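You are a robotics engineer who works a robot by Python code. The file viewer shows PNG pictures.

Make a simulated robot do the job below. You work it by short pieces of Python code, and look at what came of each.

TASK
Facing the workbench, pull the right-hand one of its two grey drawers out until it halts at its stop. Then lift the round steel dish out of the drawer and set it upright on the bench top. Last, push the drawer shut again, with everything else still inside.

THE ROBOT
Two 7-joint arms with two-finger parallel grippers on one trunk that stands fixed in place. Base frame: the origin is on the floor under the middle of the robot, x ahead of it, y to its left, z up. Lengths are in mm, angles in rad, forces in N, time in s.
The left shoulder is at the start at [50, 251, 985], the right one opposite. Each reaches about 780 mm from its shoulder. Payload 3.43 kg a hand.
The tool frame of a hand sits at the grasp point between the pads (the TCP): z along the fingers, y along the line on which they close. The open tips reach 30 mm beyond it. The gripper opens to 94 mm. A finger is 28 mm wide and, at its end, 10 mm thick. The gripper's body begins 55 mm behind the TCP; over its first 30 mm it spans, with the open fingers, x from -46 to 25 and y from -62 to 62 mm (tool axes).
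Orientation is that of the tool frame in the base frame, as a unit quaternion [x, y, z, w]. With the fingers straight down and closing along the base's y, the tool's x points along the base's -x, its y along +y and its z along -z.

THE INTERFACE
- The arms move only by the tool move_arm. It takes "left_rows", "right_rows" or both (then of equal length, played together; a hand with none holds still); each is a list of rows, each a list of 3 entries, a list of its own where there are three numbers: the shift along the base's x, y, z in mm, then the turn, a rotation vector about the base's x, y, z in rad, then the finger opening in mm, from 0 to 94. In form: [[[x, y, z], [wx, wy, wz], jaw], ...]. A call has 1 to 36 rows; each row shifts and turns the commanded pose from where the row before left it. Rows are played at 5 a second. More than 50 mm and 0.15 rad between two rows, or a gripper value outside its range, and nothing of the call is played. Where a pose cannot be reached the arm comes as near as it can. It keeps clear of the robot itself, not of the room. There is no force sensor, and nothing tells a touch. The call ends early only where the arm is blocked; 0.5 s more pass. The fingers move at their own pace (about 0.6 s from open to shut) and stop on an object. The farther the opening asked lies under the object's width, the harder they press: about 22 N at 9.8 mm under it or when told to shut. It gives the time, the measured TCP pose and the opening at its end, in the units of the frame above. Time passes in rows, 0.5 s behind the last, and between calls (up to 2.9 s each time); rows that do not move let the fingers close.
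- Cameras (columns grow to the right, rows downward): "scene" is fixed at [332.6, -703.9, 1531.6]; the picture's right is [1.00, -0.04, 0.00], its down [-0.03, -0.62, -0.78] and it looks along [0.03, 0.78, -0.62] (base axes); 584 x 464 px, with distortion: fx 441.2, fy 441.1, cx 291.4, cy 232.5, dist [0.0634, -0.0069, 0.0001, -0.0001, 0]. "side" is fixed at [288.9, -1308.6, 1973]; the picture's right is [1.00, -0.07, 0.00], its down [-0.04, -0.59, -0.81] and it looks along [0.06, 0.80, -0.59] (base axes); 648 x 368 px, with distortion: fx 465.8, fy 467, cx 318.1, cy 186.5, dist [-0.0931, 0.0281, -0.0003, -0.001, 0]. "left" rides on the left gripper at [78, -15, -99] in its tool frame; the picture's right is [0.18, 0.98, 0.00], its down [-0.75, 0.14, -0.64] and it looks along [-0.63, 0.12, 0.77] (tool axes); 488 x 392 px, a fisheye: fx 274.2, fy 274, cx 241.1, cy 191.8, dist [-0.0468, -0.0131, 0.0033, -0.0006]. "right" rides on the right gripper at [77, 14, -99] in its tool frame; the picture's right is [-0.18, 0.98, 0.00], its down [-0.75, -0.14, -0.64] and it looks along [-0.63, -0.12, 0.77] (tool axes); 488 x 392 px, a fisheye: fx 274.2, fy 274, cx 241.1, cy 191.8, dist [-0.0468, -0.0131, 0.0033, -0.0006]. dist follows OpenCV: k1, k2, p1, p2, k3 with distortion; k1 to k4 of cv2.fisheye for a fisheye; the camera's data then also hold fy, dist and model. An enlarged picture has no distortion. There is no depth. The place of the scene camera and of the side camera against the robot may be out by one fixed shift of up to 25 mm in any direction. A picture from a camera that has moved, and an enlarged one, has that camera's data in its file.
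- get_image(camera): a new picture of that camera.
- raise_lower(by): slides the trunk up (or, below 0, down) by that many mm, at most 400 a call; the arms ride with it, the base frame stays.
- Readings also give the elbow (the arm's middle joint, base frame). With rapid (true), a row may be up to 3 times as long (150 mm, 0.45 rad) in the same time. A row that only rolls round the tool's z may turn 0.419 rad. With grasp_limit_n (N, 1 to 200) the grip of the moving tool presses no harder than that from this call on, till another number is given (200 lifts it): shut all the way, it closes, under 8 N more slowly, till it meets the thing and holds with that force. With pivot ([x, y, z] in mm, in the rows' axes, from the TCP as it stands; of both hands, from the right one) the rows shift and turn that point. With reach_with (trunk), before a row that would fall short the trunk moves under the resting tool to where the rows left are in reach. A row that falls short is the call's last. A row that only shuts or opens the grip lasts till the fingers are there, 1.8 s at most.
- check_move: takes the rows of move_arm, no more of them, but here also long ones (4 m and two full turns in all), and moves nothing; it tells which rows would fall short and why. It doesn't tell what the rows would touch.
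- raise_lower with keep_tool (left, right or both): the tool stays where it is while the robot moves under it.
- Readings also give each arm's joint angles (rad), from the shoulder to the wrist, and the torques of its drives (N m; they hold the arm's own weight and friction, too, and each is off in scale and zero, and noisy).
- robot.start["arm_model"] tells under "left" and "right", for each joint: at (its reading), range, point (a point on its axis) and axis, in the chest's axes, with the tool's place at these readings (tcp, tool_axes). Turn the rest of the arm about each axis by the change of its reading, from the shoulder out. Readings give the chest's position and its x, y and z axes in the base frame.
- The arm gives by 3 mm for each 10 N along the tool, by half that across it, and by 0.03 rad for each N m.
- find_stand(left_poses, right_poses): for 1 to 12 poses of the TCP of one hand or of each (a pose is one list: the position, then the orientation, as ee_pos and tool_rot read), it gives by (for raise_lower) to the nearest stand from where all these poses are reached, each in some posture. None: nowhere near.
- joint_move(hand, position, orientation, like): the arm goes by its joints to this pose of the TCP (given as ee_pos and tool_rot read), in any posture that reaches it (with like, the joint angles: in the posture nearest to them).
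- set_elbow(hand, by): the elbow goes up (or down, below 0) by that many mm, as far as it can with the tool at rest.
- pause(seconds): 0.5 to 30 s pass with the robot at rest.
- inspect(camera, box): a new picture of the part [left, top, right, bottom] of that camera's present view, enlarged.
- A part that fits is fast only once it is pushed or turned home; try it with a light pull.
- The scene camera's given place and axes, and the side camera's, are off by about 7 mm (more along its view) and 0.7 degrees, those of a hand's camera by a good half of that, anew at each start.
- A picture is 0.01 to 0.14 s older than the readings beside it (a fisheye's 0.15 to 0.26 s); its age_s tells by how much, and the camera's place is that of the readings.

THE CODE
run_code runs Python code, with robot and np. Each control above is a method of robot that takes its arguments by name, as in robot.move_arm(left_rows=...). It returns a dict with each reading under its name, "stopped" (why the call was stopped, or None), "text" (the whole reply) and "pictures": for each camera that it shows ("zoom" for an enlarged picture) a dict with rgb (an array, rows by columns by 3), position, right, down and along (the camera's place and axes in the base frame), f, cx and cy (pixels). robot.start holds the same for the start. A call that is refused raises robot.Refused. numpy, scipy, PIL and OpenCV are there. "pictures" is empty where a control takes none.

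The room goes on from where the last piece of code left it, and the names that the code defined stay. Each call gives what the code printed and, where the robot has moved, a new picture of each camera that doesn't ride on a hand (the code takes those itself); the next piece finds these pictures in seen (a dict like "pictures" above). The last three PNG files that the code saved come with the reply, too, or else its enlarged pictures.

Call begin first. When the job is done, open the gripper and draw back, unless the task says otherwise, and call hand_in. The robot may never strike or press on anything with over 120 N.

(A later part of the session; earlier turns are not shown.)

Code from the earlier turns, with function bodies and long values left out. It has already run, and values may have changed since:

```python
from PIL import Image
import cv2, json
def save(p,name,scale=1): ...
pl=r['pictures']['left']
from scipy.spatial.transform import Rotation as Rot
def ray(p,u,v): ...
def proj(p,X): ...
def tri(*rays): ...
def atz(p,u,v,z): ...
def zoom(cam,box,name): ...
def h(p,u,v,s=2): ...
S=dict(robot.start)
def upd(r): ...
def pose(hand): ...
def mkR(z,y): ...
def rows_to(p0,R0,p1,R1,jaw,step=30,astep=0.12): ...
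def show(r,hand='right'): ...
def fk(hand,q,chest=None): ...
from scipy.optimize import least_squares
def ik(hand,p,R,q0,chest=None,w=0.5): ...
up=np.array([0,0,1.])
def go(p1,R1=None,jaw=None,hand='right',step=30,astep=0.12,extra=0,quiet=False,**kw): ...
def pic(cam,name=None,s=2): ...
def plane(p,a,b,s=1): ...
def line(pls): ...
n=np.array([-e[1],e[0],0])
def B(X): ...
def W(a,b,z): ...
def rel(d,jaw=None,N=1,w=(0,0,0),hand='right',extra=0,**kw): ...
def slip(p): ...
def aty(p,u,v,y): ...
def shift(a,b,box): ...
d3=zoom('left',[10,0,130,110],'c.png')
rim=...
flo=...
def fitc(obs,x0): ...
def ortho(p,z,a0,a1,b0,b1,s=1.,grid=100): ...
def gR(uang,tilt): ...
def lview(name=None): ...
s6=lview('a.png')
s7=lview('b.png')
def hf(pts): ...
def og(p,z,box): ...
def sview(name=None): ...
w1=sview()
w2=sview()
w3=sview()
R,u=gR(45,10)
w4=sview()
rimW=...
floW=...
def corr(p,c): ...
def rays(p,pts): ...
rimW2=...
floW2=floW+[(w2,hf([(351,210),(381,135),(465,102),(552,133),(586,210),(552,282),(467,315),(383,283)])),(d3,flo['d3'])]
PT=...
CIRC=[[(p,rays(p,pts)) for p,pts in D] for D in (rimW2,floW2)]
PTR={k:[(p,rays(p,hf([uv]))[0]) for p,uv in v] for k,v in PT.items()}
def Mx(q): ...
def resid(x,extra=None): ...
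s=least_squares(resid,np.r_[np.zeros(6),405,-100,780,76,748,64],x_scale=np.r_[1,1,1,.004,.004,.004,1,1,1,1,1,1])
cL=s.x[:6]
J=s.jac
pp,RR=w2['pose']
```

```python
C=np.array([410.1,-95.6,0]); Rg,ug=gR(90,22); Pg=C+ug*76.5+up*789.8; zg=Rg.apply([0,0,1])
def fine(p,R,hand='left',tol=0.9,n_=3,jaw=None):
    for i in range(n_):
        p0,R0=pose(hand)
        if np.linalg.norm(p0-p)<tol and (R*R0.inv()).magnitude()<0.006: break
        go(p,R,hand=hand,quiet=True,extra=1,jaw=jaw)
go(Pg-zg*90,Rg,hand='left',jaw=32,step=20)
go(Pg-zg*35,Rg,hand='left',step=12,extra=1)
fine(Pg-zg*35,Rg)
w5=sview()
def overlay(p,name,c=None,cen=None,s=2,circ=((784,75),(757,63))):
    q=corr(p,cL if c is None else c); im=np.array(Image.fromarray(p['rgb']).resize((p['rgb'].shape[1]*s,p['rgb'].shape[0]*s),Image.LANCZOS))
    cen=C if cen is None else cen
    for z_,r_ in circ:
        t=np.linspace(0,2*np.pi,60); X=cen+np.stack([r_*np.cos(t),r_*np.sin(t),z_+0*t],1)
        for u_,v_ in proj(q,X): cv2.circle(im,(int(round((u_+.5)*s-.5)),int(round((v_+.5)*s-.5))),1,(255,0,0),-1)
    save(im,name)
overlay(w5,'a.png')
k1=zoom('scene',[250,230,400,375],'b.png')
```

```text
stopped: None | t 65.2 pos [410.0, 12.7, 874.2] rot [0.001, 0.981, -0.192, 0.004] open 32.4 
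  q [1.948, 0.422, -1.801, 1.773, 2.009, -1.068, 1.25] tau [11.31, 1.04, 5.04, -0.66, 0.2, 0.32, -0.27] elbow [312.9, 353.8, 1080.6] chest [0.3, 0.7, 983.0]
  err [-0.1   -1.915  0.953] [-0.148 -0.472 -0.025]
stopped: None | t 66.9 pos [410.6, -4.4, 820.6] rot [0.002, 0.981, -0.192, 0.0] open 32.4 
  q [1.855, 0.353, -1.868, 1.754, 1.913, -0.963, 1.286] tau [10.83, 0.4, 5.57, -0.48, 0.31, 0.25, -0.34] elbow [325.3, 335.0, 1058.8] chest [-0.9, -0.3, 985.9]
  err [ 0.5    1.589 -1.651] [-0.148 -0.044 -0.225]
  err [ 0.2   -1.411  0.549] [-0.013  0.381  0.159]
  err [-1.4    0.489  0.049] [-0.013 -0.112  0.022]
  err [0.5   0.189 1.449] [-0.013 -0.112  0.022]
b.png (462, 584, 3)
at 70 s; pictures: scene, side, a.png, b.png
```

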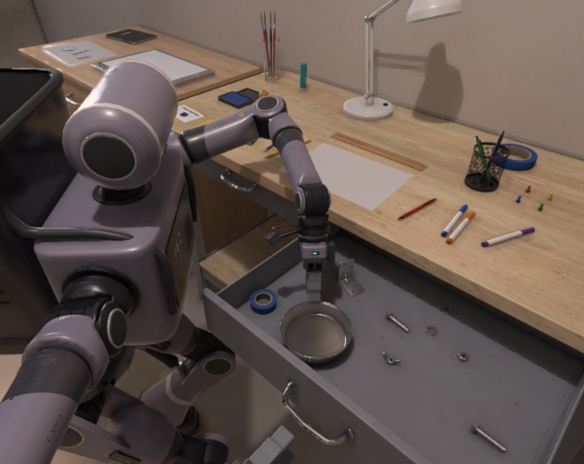

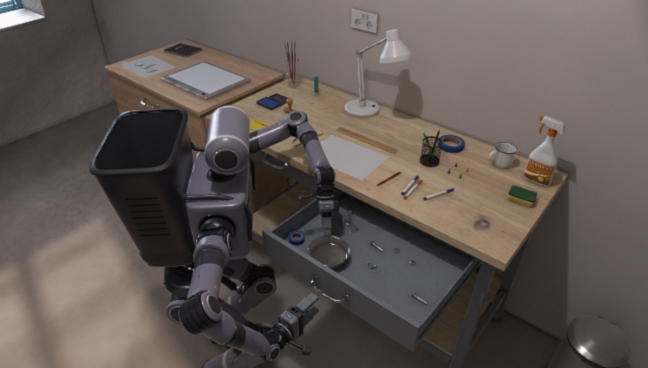

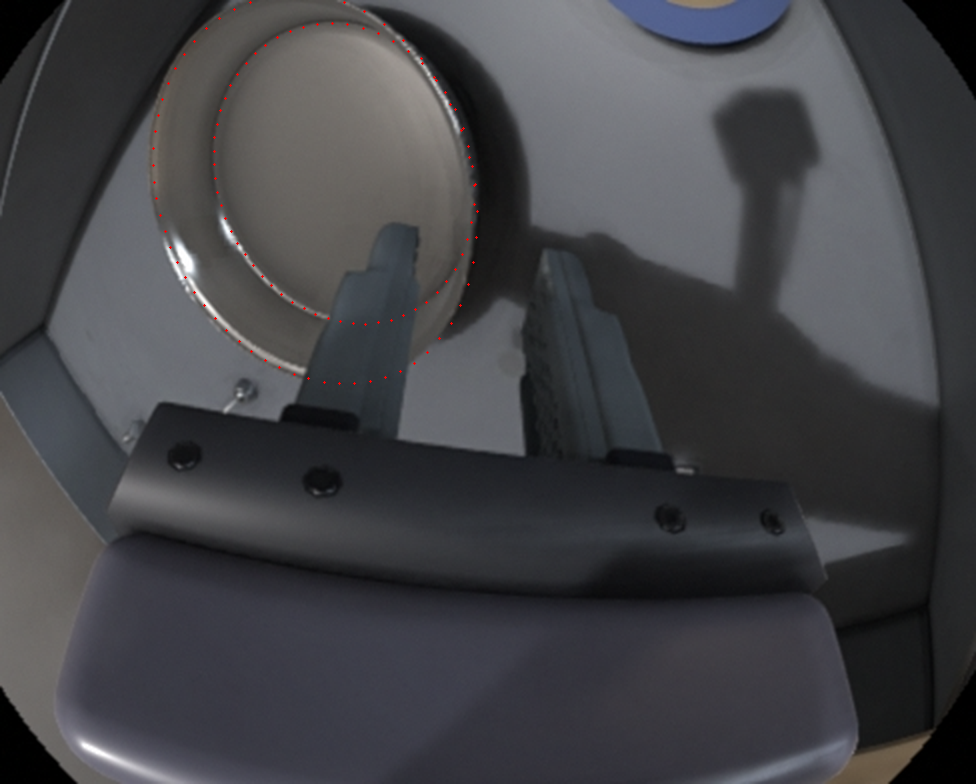

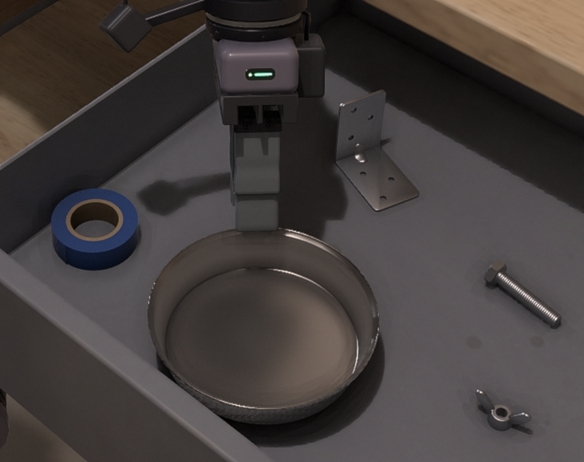

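```python
r=go(Pg,Rg,hand='left',jaw=24,step=7,extra=1)
w6=sview(); overlay(w6,'a.png'); print(pose('left')[0]-Pg)
k1=zoom('scene',[250,250,400,375],'b.png')
```

```text
stopped: None | t 71.3 pos [410.7, -19.1, 789.0] rot [-0.001, 0.982, -0.191, -0.003] open 24.1 
  q [1.813, 0.29, -1.913, 1.714, 1.881, -0.904, 1.306] tau [11.51, 0.62, 5.19, 0.03, 0.16, 0.45, -0.22] elbow [334.5, 318.8, 1044.3] chest [-0.0, -0.8, 983.6]
  err [ 0.6 -0.  -0.8] [-0.013  0.359  0.047]
[ 0.4 -0.  -0.7]
b.png (462, 584, 3)
at 72 s; pictures: scene, side, a.png, b.png
```

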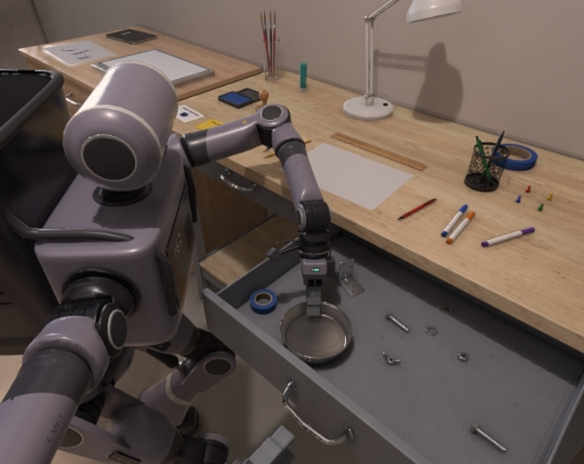

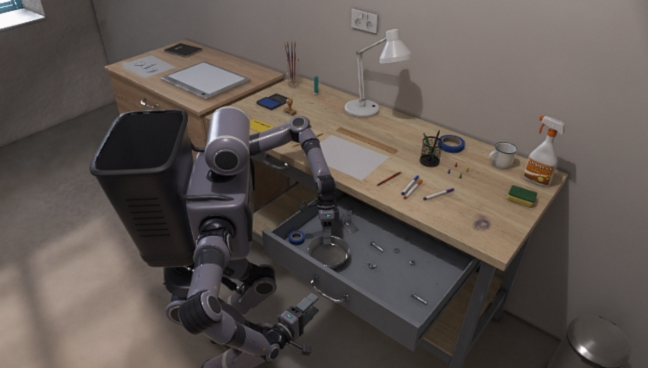

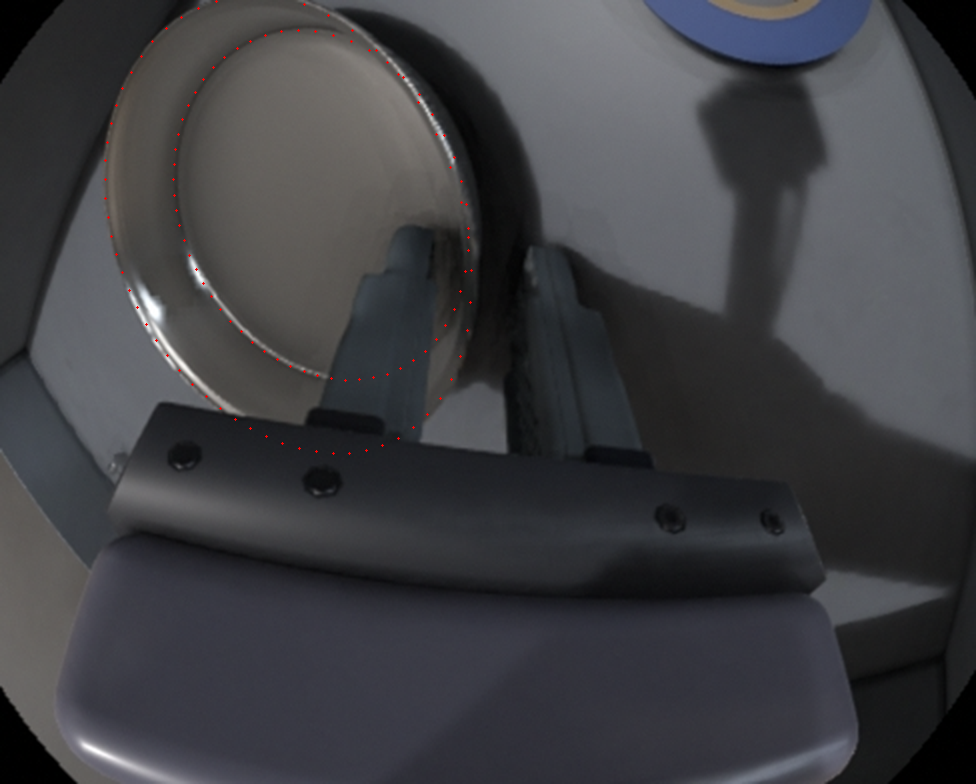

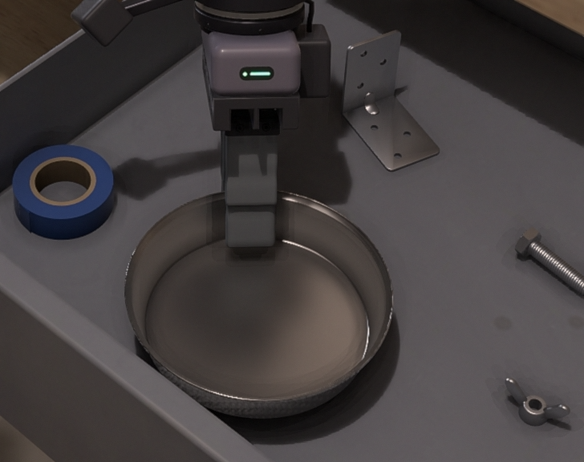

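```python
r=rel([0,0,0],jaw=0,hand='left',extra=3)
w7=sview(); overlay(w7,'a.png'); Pgrip=pose('left')
r=rel([0,0,25],N=5,hand='left')
w8=sview(); dp=pose('left')[0]-Pgrip[0]; overlay(w8,'b.png',cen=C+dp); print(dp,S['left_opening'])
k2=zoom('scene',[250,250,400,375],'c.png')
```

```text
stopped: None | t 73.5 pos [410.1, -21.2, 790.9] rot [0.0, 0.981, -0.194, -0.003] open 3.6 
  q [1.815, 0.29, -1.909, 1.716, 1.883, -0.901, 1.304] tau [10.34, 1.86, 3.48, -0.32, 0.0, -0.32, -0.24] elbow [335.2, 318.3, 1046.6] chest [-0.2, -0.9, 983.6]
  B [308.312 271.247 790.9  ]
stopped: None | t 75.7 pos [411.7, -19.5, 814.3] rot [-0.001, 0.982, -0.187, -0.004] open 3.5 
  q [1.848, 0.295, -1.873, 1.71, 1.918, -0.958, 1.302] tau [12.54, 1.6, 6.39, -0.49, 0.29, 0.77, -0.26] elbow [333.1, 318.0, 1058.2] chest [0.1, -0.8, 983.6]
  B [308.27  273.582 814.3  ]
[ 1.6  1.7 23.1] 3.5
c.png (462, 584, 3)
at 76 s; pictures: scene, side, a.png, b.png, c.png
```

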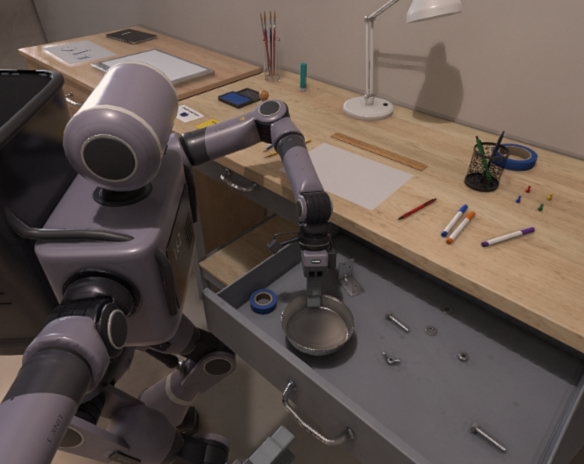

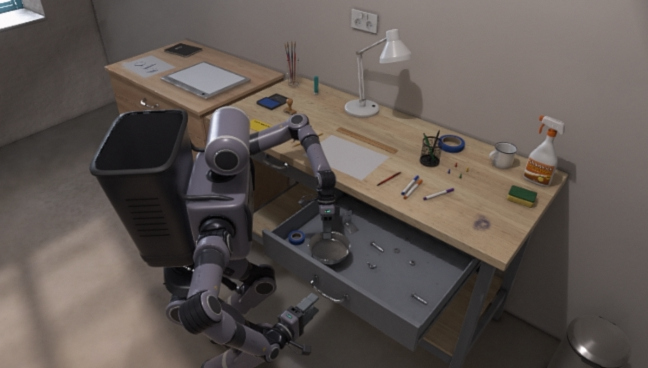

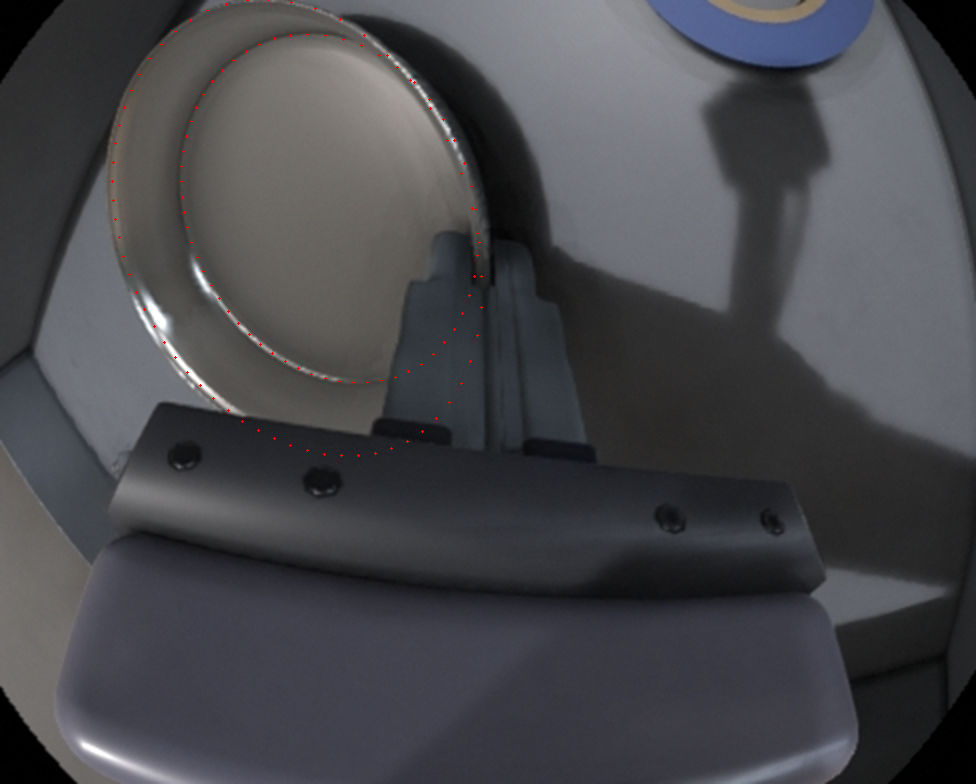

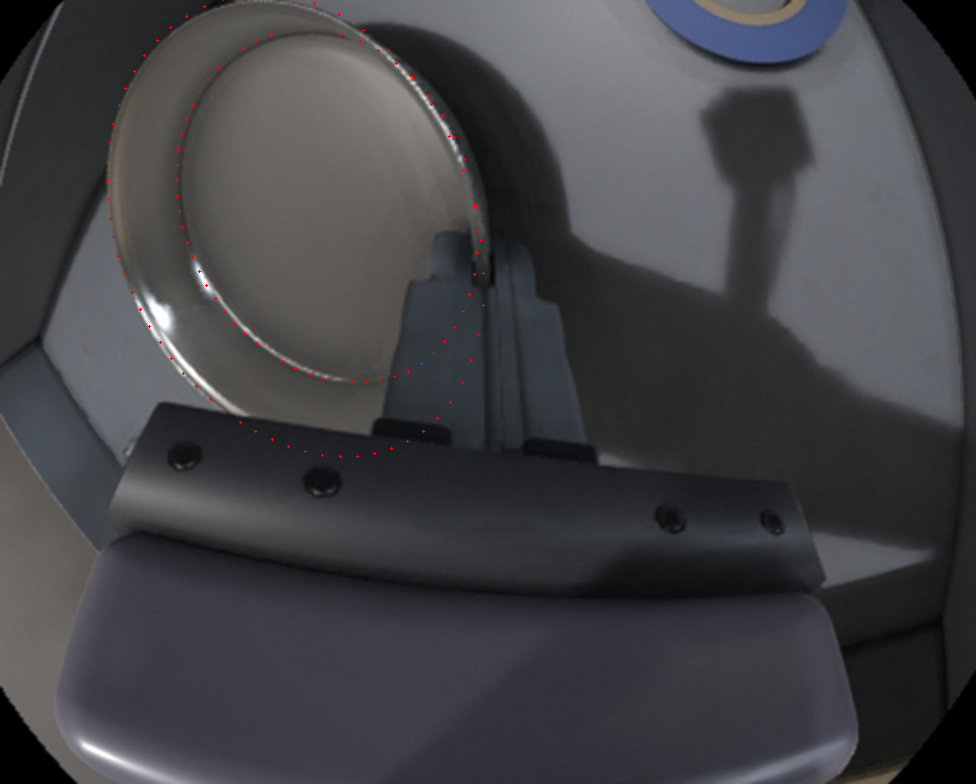

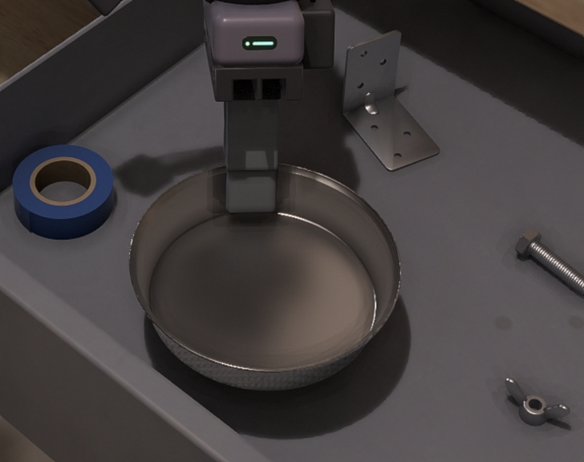

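```python
r=go(np.array([415,-10,1030.]),Rg,hand='left',step=20); print(S['left_opening'])
x0=sview()
R,u=gR(140,22); p=W(120,560,1030)+u*76.5
p0,R0=pose('left'); print(robot.check_move(left_rows=rows_to(p0,R0,p,R,0,22,0.08))['text'])
r=go(p,R,hand='left',step=22,astep=.08); x1=sview('a.png')
```

```text
stopped: None | t 79.1 pos [412.1, -8.7, 1029.3] rot [0.001, 0.981, -0.193, 0.002] open 3.5 
  q [2.15, 0.295, -1.613, 1.449, 2.248, -1.395, 1.192] tau [11.71, 2.47, 5.73, -2.04, 0.36, 0.8, -0.24] elbow [293.7, 319.0, 1139.6] chest [0.2, -0.8, 984.0]
  err [-2.9  1.3 -0.7] [-0.26  -0.247 -0.069]
3.5
every row is in reach
stopped: None | t 83.9 pos [420.4, 364.4, 1031.8] rot [-0.414, 0.89, -0.173, 0.08] open 3.5 
  q [2.344, 1.213, -1.775, 1.691, 1.981, -1.674, 1.426] tau [7.87, -5.79, 5.65, -0.58, 0.19, 0.83, -0.22] elbow [142.8, 521.6, 1067.4] chest [0.1, -0.9, 984.1]
  err [ 2.007 -1.751  1.8  ] [-0.023  0.048 -0.117]
at 85 s; pictures: scene, side, a.png
```

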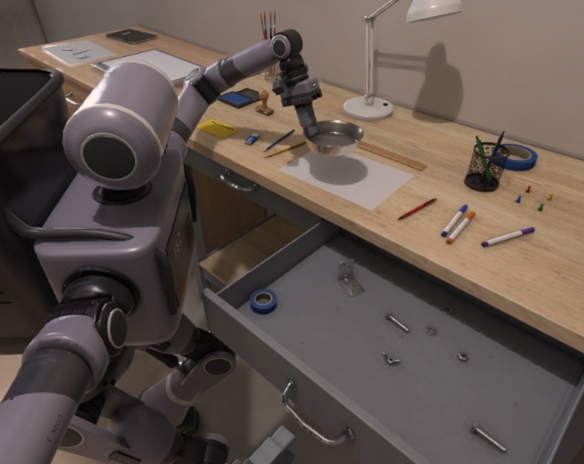

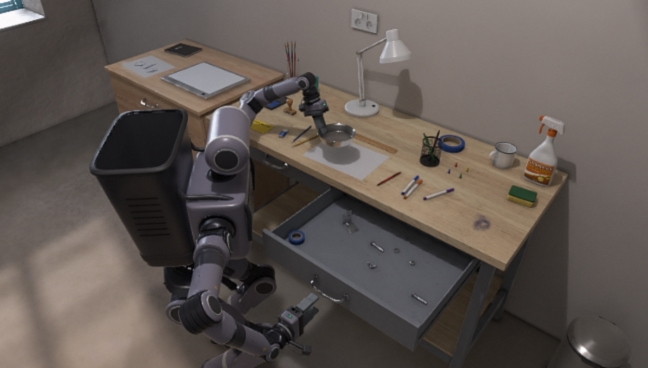

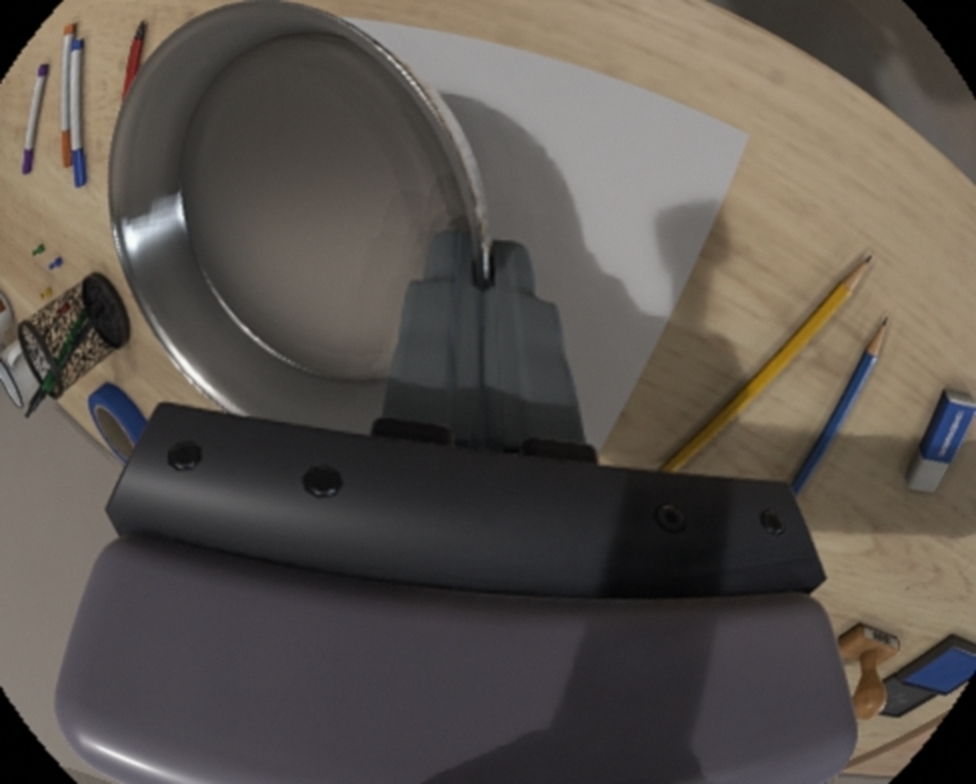

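```python
Rp,upl=gR(212,22)
p=W(-40,760,1030)+upl*76.5
p0,R0=pose('left'); print(robot.check_move(left_rows=rows_to(p0,R0,p,Rp,0,22,0.08))['text'])
r=go(p,Rp,hand='left',step=22,astep=.08); x2=sview('a.png')
T=W(-155,820,0)
r=go(T+upl*76.5+up*1010,Rp,hand='left',step=18); x3=sview('b.png')
print(tri(h(corr(x1,cL),748,135),h(corr(pl,cL),741,121)),tri(h(corr(x1,cL),870,255),h(corr(pl,cL),838,105)),tri(h(corr(x1,cL),886,317),h(corr(pl,cL),871,121)))
save(ortho(corr(x3,cL),900,-450,200,500,1100,1.3),'c.png')
```

```text
every row is in reach
stopped: None | t 88.3 pos [439.2, 533.9, 1029.1] rot [0.859, -0.474, 0.094, -0.171] open 3.5 
  q [2.442, 1.251, -1.934, 1.456, 1.508, -1.768, 2.246] tau [7.65, -7.79, 5.5, 0.32, -0.41, 0.75, -0.25] elbow [126.6, 527.7, 1063.8] chest [-0.2, 0.6, 983.6]
  err [ 1.908  2.576 -0.9  ] [ 0.294 -0.403  0.227]
stopped: None | t 91.5 pos [397.1, 653.6, 1010.2] rot [0.861, -0.471, 0.092, -0.169] open 3.5 
  q [2.431, 1.382, -1.878, 1.194, 1.379, -1.759, 1.859] tau [6.68, -10.64, 5.18, 1.83, -0.07, 0.77, -0.26] elbow [103.5, 544.1, 1034.8] chest [-0.1, 0.6, 983.6]
  err [ 0.208 -0.984  0.2  ] [ 0.137 -0.133  0.648]
(array([341.762, 356.981, 902.716]), [0.7, 0.7]) (array([302.166, 419.319, 903.626]), [0.8, 0.8]) (array([299.049, 450.122, 904.161]), [0.6, 0.6])
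at 92 s; pictures: scene, side, a.png, b.png, c.png
```

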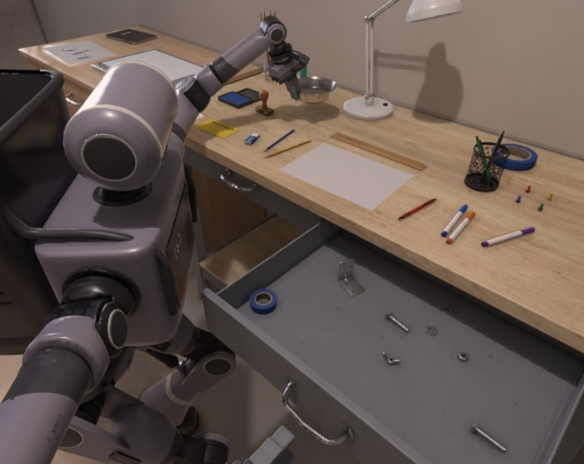

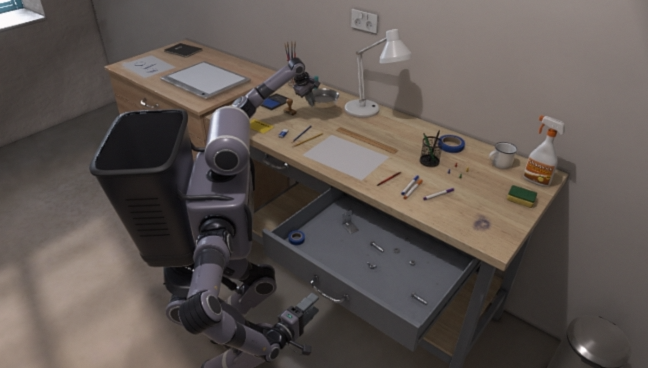

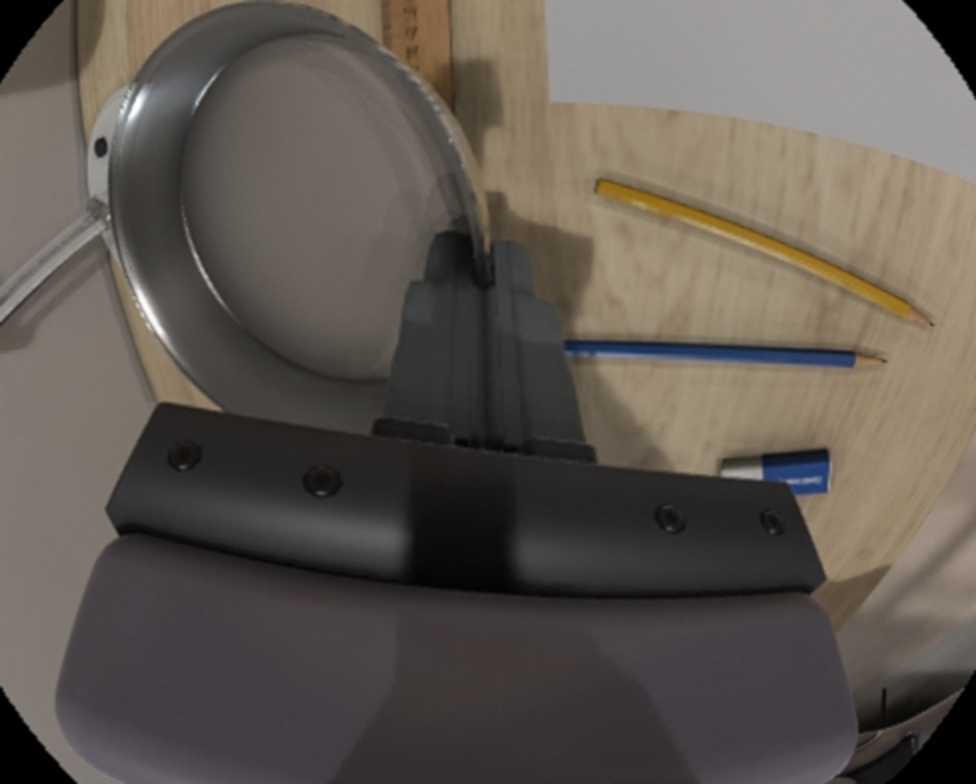

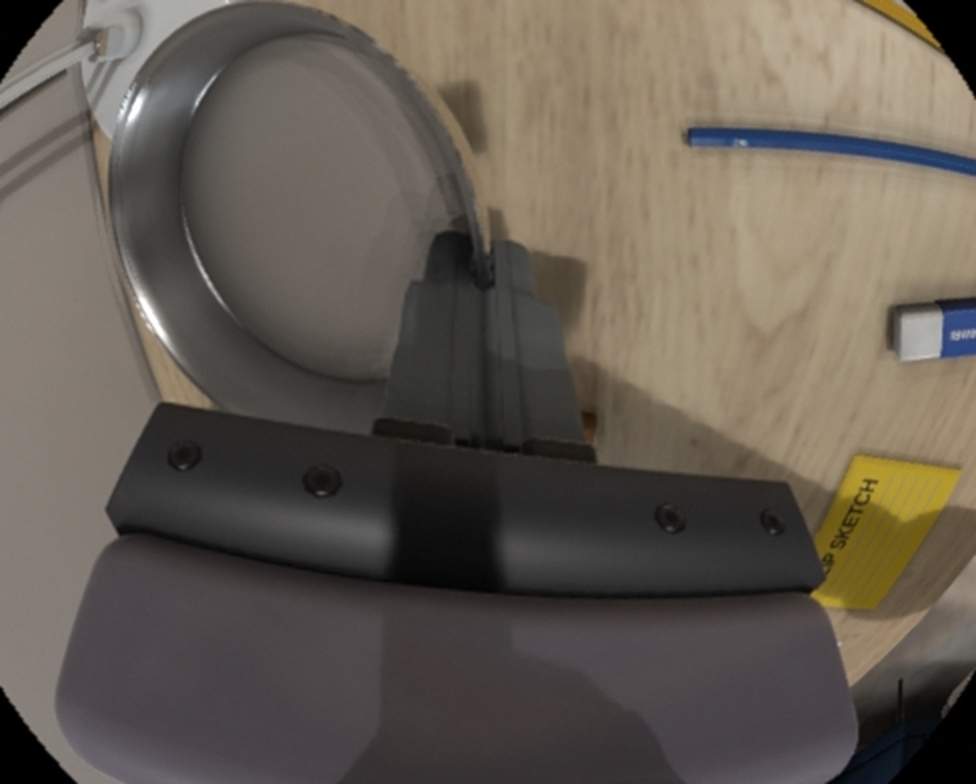

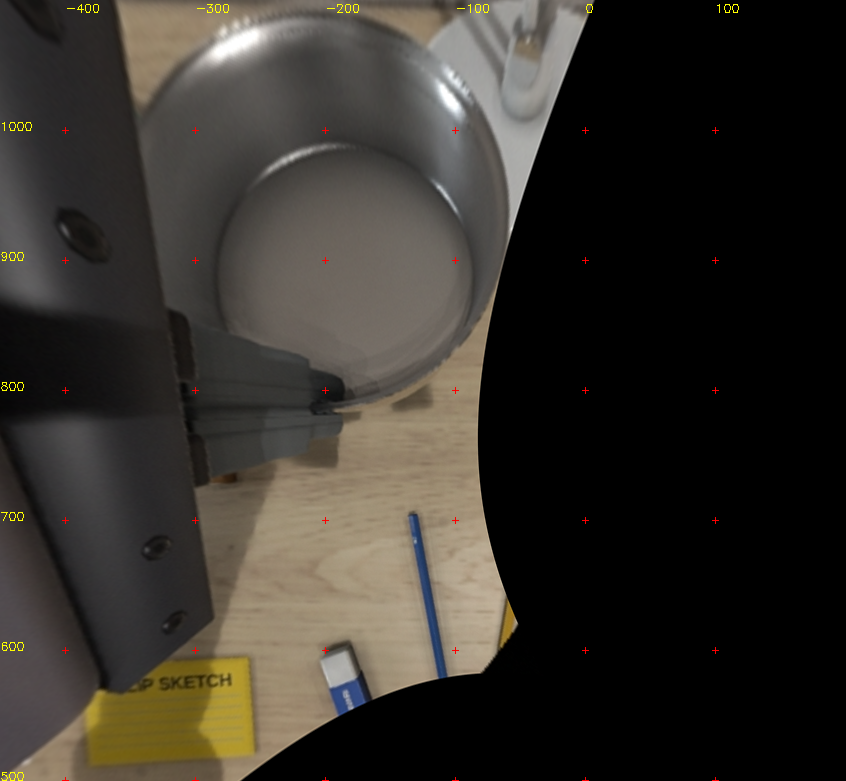

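```python
c=lambda p:corr(p,cL)
print(tri(h(c(x2),549,101),h(c(pl),825,349)),tri(h(c(x2),887,359),h(c(x1),886,317),h(c(pl),871,121)),tri(h(c(x2),935,325),h(c(x1),870,255),h(c(pl),838,105)))
r=go(T+upl*76.5+up*962,Rp,hand='left',step=10,extra=1)
x4=sview('a.png'); zc=S['left_ee_pos'][2]
for i in range(4):
    r=rel([0,0,-3],hand='left',extra=1); zc-=3
    print('  cmd',zc,'lag',r['left_ee_pos'][2]-zc)
x5=sview('b.png')
k=zoom('scene',[255,60,375,150],'c.png')
```

```text
(array([483.243, 515.938, 894.302]), [1.3, 1.3]) (array([298.955, 453.002, 899.205]), [1.6, 0.7, 1.5]) (array([302.225, 421.054, 899.818]), [1.4, 0.6, 1.6])
stopped: None | t 93.7 pos [395.4, 655.3, 961.1] rot [0.86, -0.475, 0.092, -0.164] open 3.5 
  q [2.353, 1.478, -1.888, 1.3, 1.379, -1.676, 1.888] tau [6.37, -9.57, 5.81, 1.67, -0.11, 0.67, -0.33] elbow [86.2, 547.3, 1009.8] chest [-0.1, 0.7, 983.6]
  err [-1.492  0.716 -0.9  ] [-0.293  0.205  0.147]
stopped: None | t 95.1 pos [395.8, 655.8, 959.2] rot [0.859, -0.476, 0.091, -0.164] open 3.5 
  q [2.347, 1.484, -1.89, 1.306, 1.379, -1.669, 1.89] tau [5.88, -9.24, 5.71, 1.81, -0.07, 0.89, -0.25] elbow [87.9, 546.4, 1010.3] chest [-0.1, 0.7, 983.6]
  B [-174.75   745.784  959.2  ]
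  cmd 958.2 lag 1.0
stopped: None | t 95.7 pos [397.1, 655.8, 955.1] rot [0.859, -0.476, 0.092, -0.164] open 3.5 
  q [2.34, 1.489, -1.892, 1.309, 1.379, -1.66, 1.892] tau [6.38, -9.06, 6.06, 1.93, -0.11, 0.74, -0.29] elbow [85.0, 546.4, 1007.1] chest [-0.2, 0.6, 983.6]
  B [-173.819  746.692  955.1  ]
  cmd 955.2 lag -0.10000000000002274
stopped: None | t 96.2 pos [396.6, 655.5, 952.0] rot [0.859, -0.476, 0.092, -0.165] open 3.5 
  q [2.335, 1.494, -1.894, 1.319, 1.379, -1.653, 1.897] tau [6.03, -9.1, 5.83, 1.71, -0.13, 0.85, -0.26] elbow [83.2, 544.2, 1007.8] chest [-0.1, 0.7, 983.6]
  B [-173.967  746.128  952.   ]
  cmd 952.2 lag -0.20000000000004547
stopped: None | t 96.8 pos [396.1, 654.1, 947.5] rot [0.86, -0.475, 0.092, -0.164] open 3.5 
  q [2.328, 1.499, -1.895, 1.325, 1.379, -1.646, 1.899] tau [6.12, -9.14, 5.96, 1.82, -0.06, 0.8, -0.27] elbow [80.2, 548.0, 1007.2] chest [-0.1, 0.7, 983.6]
  B [-173.348  744.777  947.5  ]
  cmd 949.2 lag -1.7000000000000455
c.png (462, 584, 3)
at 98 s; pictures: scene, side, a.png, b.png, c.png
```

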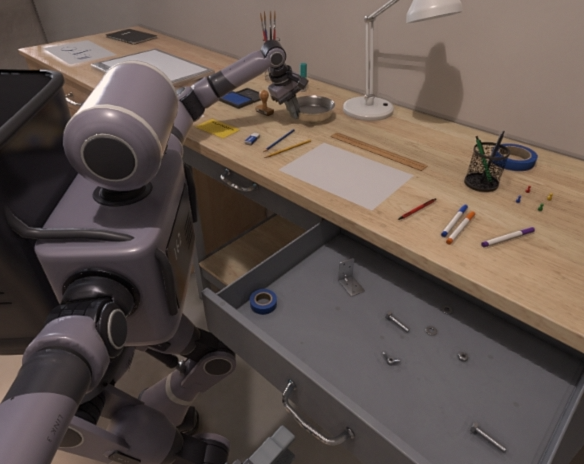

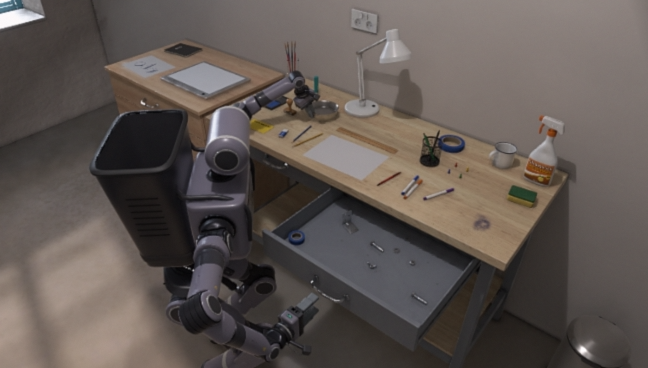

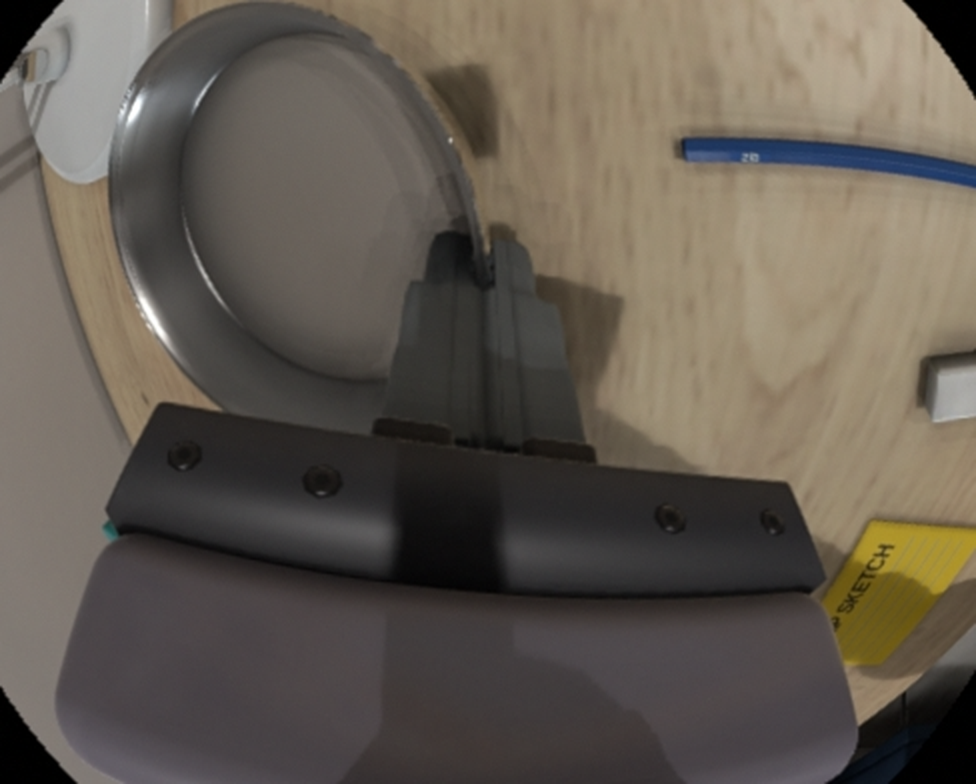

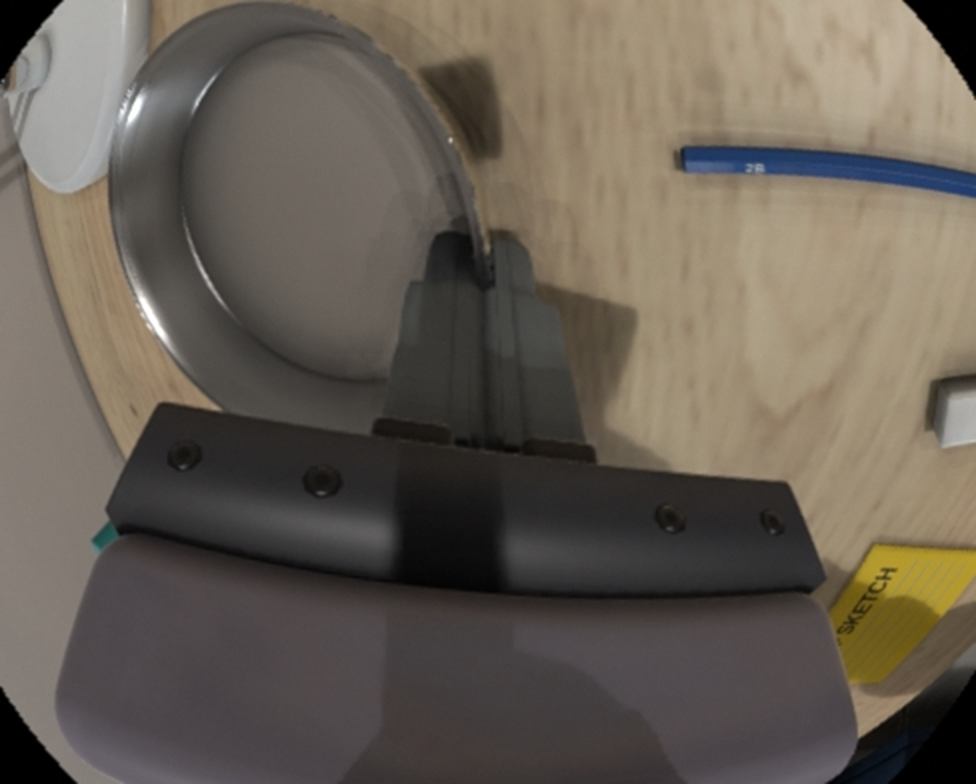

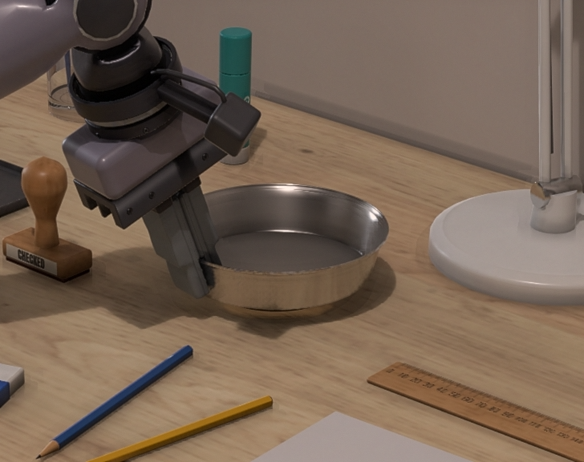

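```python
for i in range(6):
    r=rel([0,0,-2],hand='left',extra=1); zc-=2
    t=r['left_joint torques']; print('  cmd',zc,'lag',r['left_ee_pos'][2]-zc)
    if t[1]>-7.6 or t[5]<0.45 or r['left_ee_pos'][2]-zc>2: break
x6=sview('b.png')
k=zoom('scene',[255,60,375,150],'c.png')
```

```text
stopped: None | t 98.0 pos [397.0, 654.6, 947.0] rot [0.859, -0.476, 0.092, -0.165] open 3.5 
  q [2.327, 1.501, -1.895, 1.326, 1.379, -1.642, 1.901] tau [5.78, -9.03, 5.71, 1.73, -0.04, 0.87, -0.24] elbow [80.2, 548.0, 1007.2] chest [-0.1, 0.7, 983.6]
  B [-173.053  745.763  947.   ]
  cmd 947.2 lag -0.20000000000004547
stopped: None | t 98.5 pos [395.7, 653.8, 945.5] rot [0.859, -0.475, 0.091, -0.167] open 3.5 
  q [2.323, 1.508, -1.895, 1.339, 1.375, -1.637, 1.906] tau [5.42, -8.5, 5.21, 1.9, 0.31, 0.53, -0.27] elbow [82.5, 545.3, 1004.7] chest [-0.3, 0.5, 983.7]
  B [-173.424  744.283  945.5  ]
  cmd 945.2 lag 0.2999999999999545
stopped: None | t 99.0 pos [395.6, 653.8, 945.4] rot [0.859, -0.475, 0.093, -0.168] open 3.5 
  q [2.323, 1.51, -1.895, 1.34, 1.374, -1.634, 1.906] tau [4.65, -7.71, 4.44, 1.72, 0.27, 0.28, -0.31] elbow [79.2, 546.5, 1004.8] chest [-0.4, 0.3, 983.7]
  B [-173.496  744.213  945.4  ]
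  cmd 943.2 lag 2.199999999999932
c.png (462, 584, 3)
at 100 s; pictures: scene, side, b.png, c.png
```

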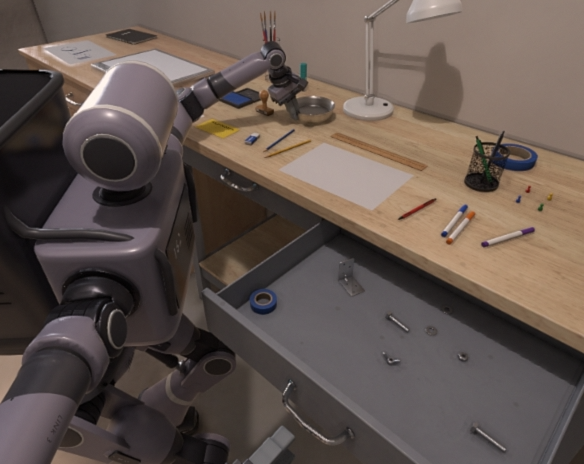

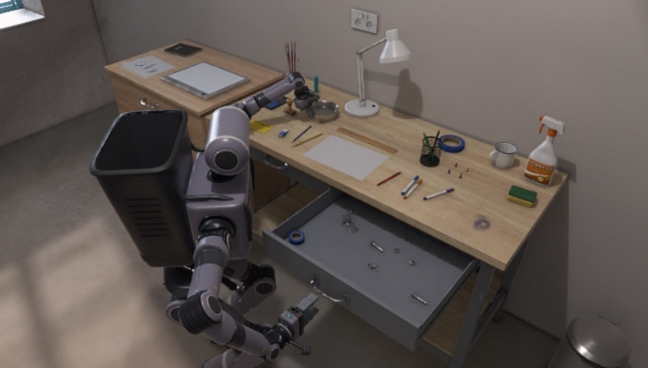

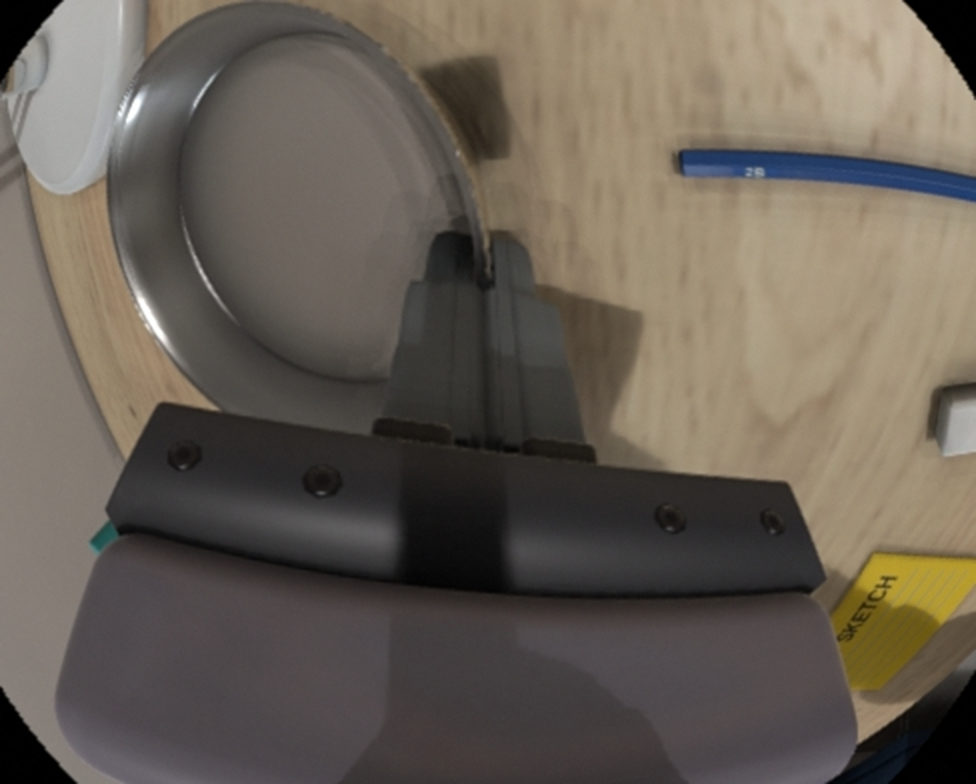

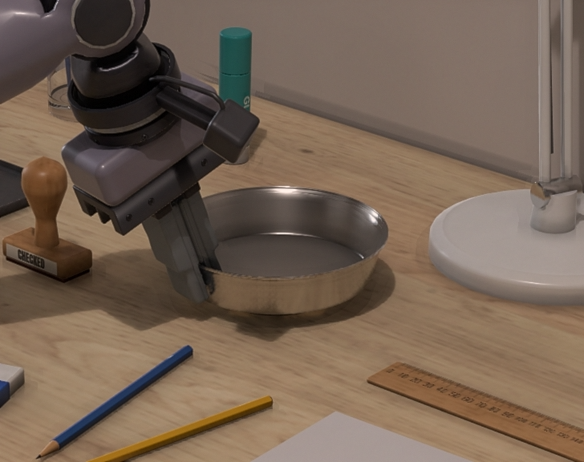

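```python
r=rel([0,0,1],hand='left')
r=rel([0,0,0],jaw=22,hand='left',extra=3)
zp=Rp.apply([0,0,1])
r=rel(-zp*50,N=6,hand='left')
r=rel(np.array([-15,-15,70.]),N=4,hand='left')
x7=sview('b.png')
k=zoom('scene',[255,60,375,150],'c.png')
```

```text
stopped: None | t 100.1 pos [395.5, 653.7, 945.3] rot [0.859, -0.475, 0.093, -0.168] open 3.5 
  q [2.323, 1.51, -1.895, 1.34, 1.375, -1.634, 1.906] tau [4.3, -7.6, 4.09, 1.48, 0.23, 0.16, -0.29] elbow [79.2, 546.5, 1004.8] chest [-0.4, 0.3, 983.6]
  B [-173.498  744.072  945.3  ]
stopped: None | t 101.7 pos [395.9, 655.2, 944.0] rot [0.859, -0.476, 0.095, -0.165] open 21.4 
  q [2.32, 1.51, -1.895, 1.335, 1.381, -1.63, 1.901] tau [4.89, -8.14, 4.87, 1.4, 0.04, 0.33, -0.27] elbow [82.0, 548.3, 1003.3] chest [-0.3, 0.4, 983.6]
  B [-174.259  745.424  944.   ]
stopped: None | t 103.3 pos [379.5, 645.0, 991.3] rot [0.859, -0.476, 0.095, -0.165] open 21.4 
  q [2.381, 1.487, -1.803, 1.344, 1.356, -1.785, 1.901] tau [5.06, -9.26, 4.71, 1.31, 0.0, 0.3, -0.28] elbow [83.2, 545.6, 1011.8] chest [-0.3, 0.5, 983.6]
  B [-178.872  726.67   991.3  ]
stopped: None | t 105.1 pos [365.2, 628.4, 1058.7] rot [0.859, -0.476, 0.095, -0.165] open 21.4 
  q [2.452, 1.384, -1.696, 1.272, 1.332, -1.963, 1.887] tau [4.58, -8.73, 3.79, 1.86, 0.06, 0.42, -0.24] elbow [98.9, 541.0, 1038.5] chest [-0.3, 0.4, 983.6]
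  B [-177.513  704.803 1058.7  ]
c.png (462, 584, 3)
at 106 s; pictures: scene, side, b.png, c.png
```

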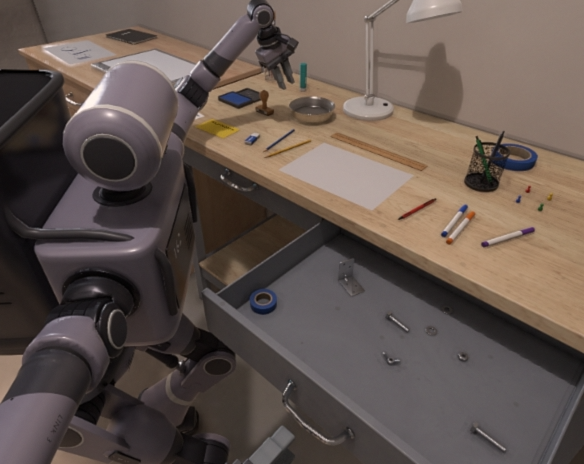

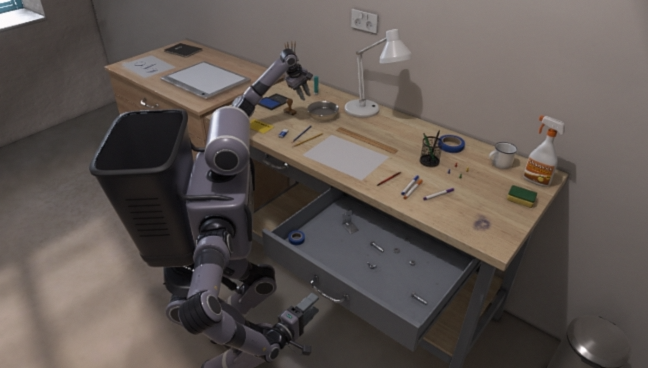

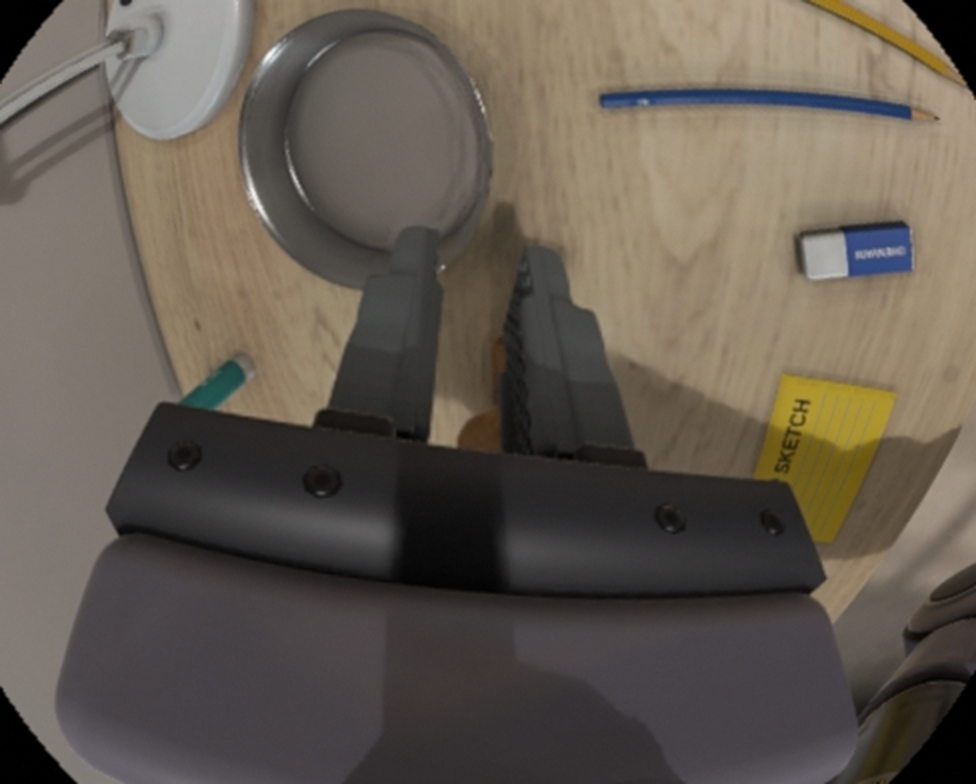

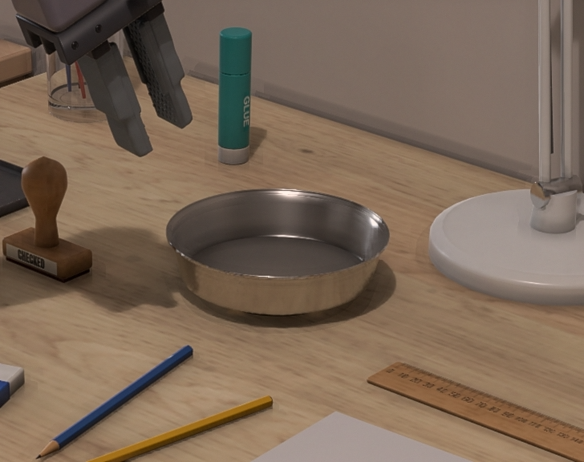

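```python
R,u=gR(150,22)
r=go(np.array([370,400,1080.]),R,hand='left',jaw=94)
Rh=mkR(n,-up)
r=go(W(479,20,798.5),Rh,step=12,jaw=50,extra=1)
r=go(W(479,41,798.5),Rh,step=8,extra=1)
upd(robot.pause(seconds=.6)); g5=pic('right','a.png'); print(B(S['right_ee_pos']),slip(g5))
```

```text
stopped: None | t 108.4 pos [367.8, 401.1, 1080.4] rot [-0.489, 0.852, -0.162, 0.097] open 93.5 
  q [2.414, 1.286, -1.599, 1.693, 1.955, -1.92, 1.59] tau [4.91, -6.14, 3.86, -0.16, 0.2, 0.48, -0.21] elbow [117.8, 531.8, 1057.2] chest [-0.3, 0.8, 982.3]
  err [-2.2  1.1  0.4] [ 0.461  0.013 -0.217]
stopped: None | t 109.5 pos [356.6, -322.0, 799.6] rot [0.656, -0.263, 0.268, -0.654] open 50.3 
  q [0.19, 1.735, -1.058, 2.1, 0.915, 0.84, -1.375] tau [4.25, 9.42, 5.27, 1.34, 0.39, 1.18, -0.02] elbow [51.9, -548.9, 1014.0] chest [-0.3, 0.7, 982.3]
  err [-0.185 -1.773  1.1  ] [-0.303 -0.314  0.17 ]
stopped: None | t 110.5 pos [373.5, -304.8, 799.9] rot [-0.653, 0.27, -0.267, 0.655] open 50.3 
  q [0.215, 1.663, -1.016, 2.108, 0.935, 0.737, -1.386] tau [5.11, 8.79, 5.89, 1.97, 0.38, 1.17, -0.05] elbow [57.8, -549.5, 992.0] chest [-0.3, 0.7, 982.3]
  err [2.048 0.398 1.4  ] [ 0.242  0.164 -0.341]
[480.115  42.504 799.8  ] (1, 2, 0.95)
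at 111 s; pictures: scene, side, a.png
```

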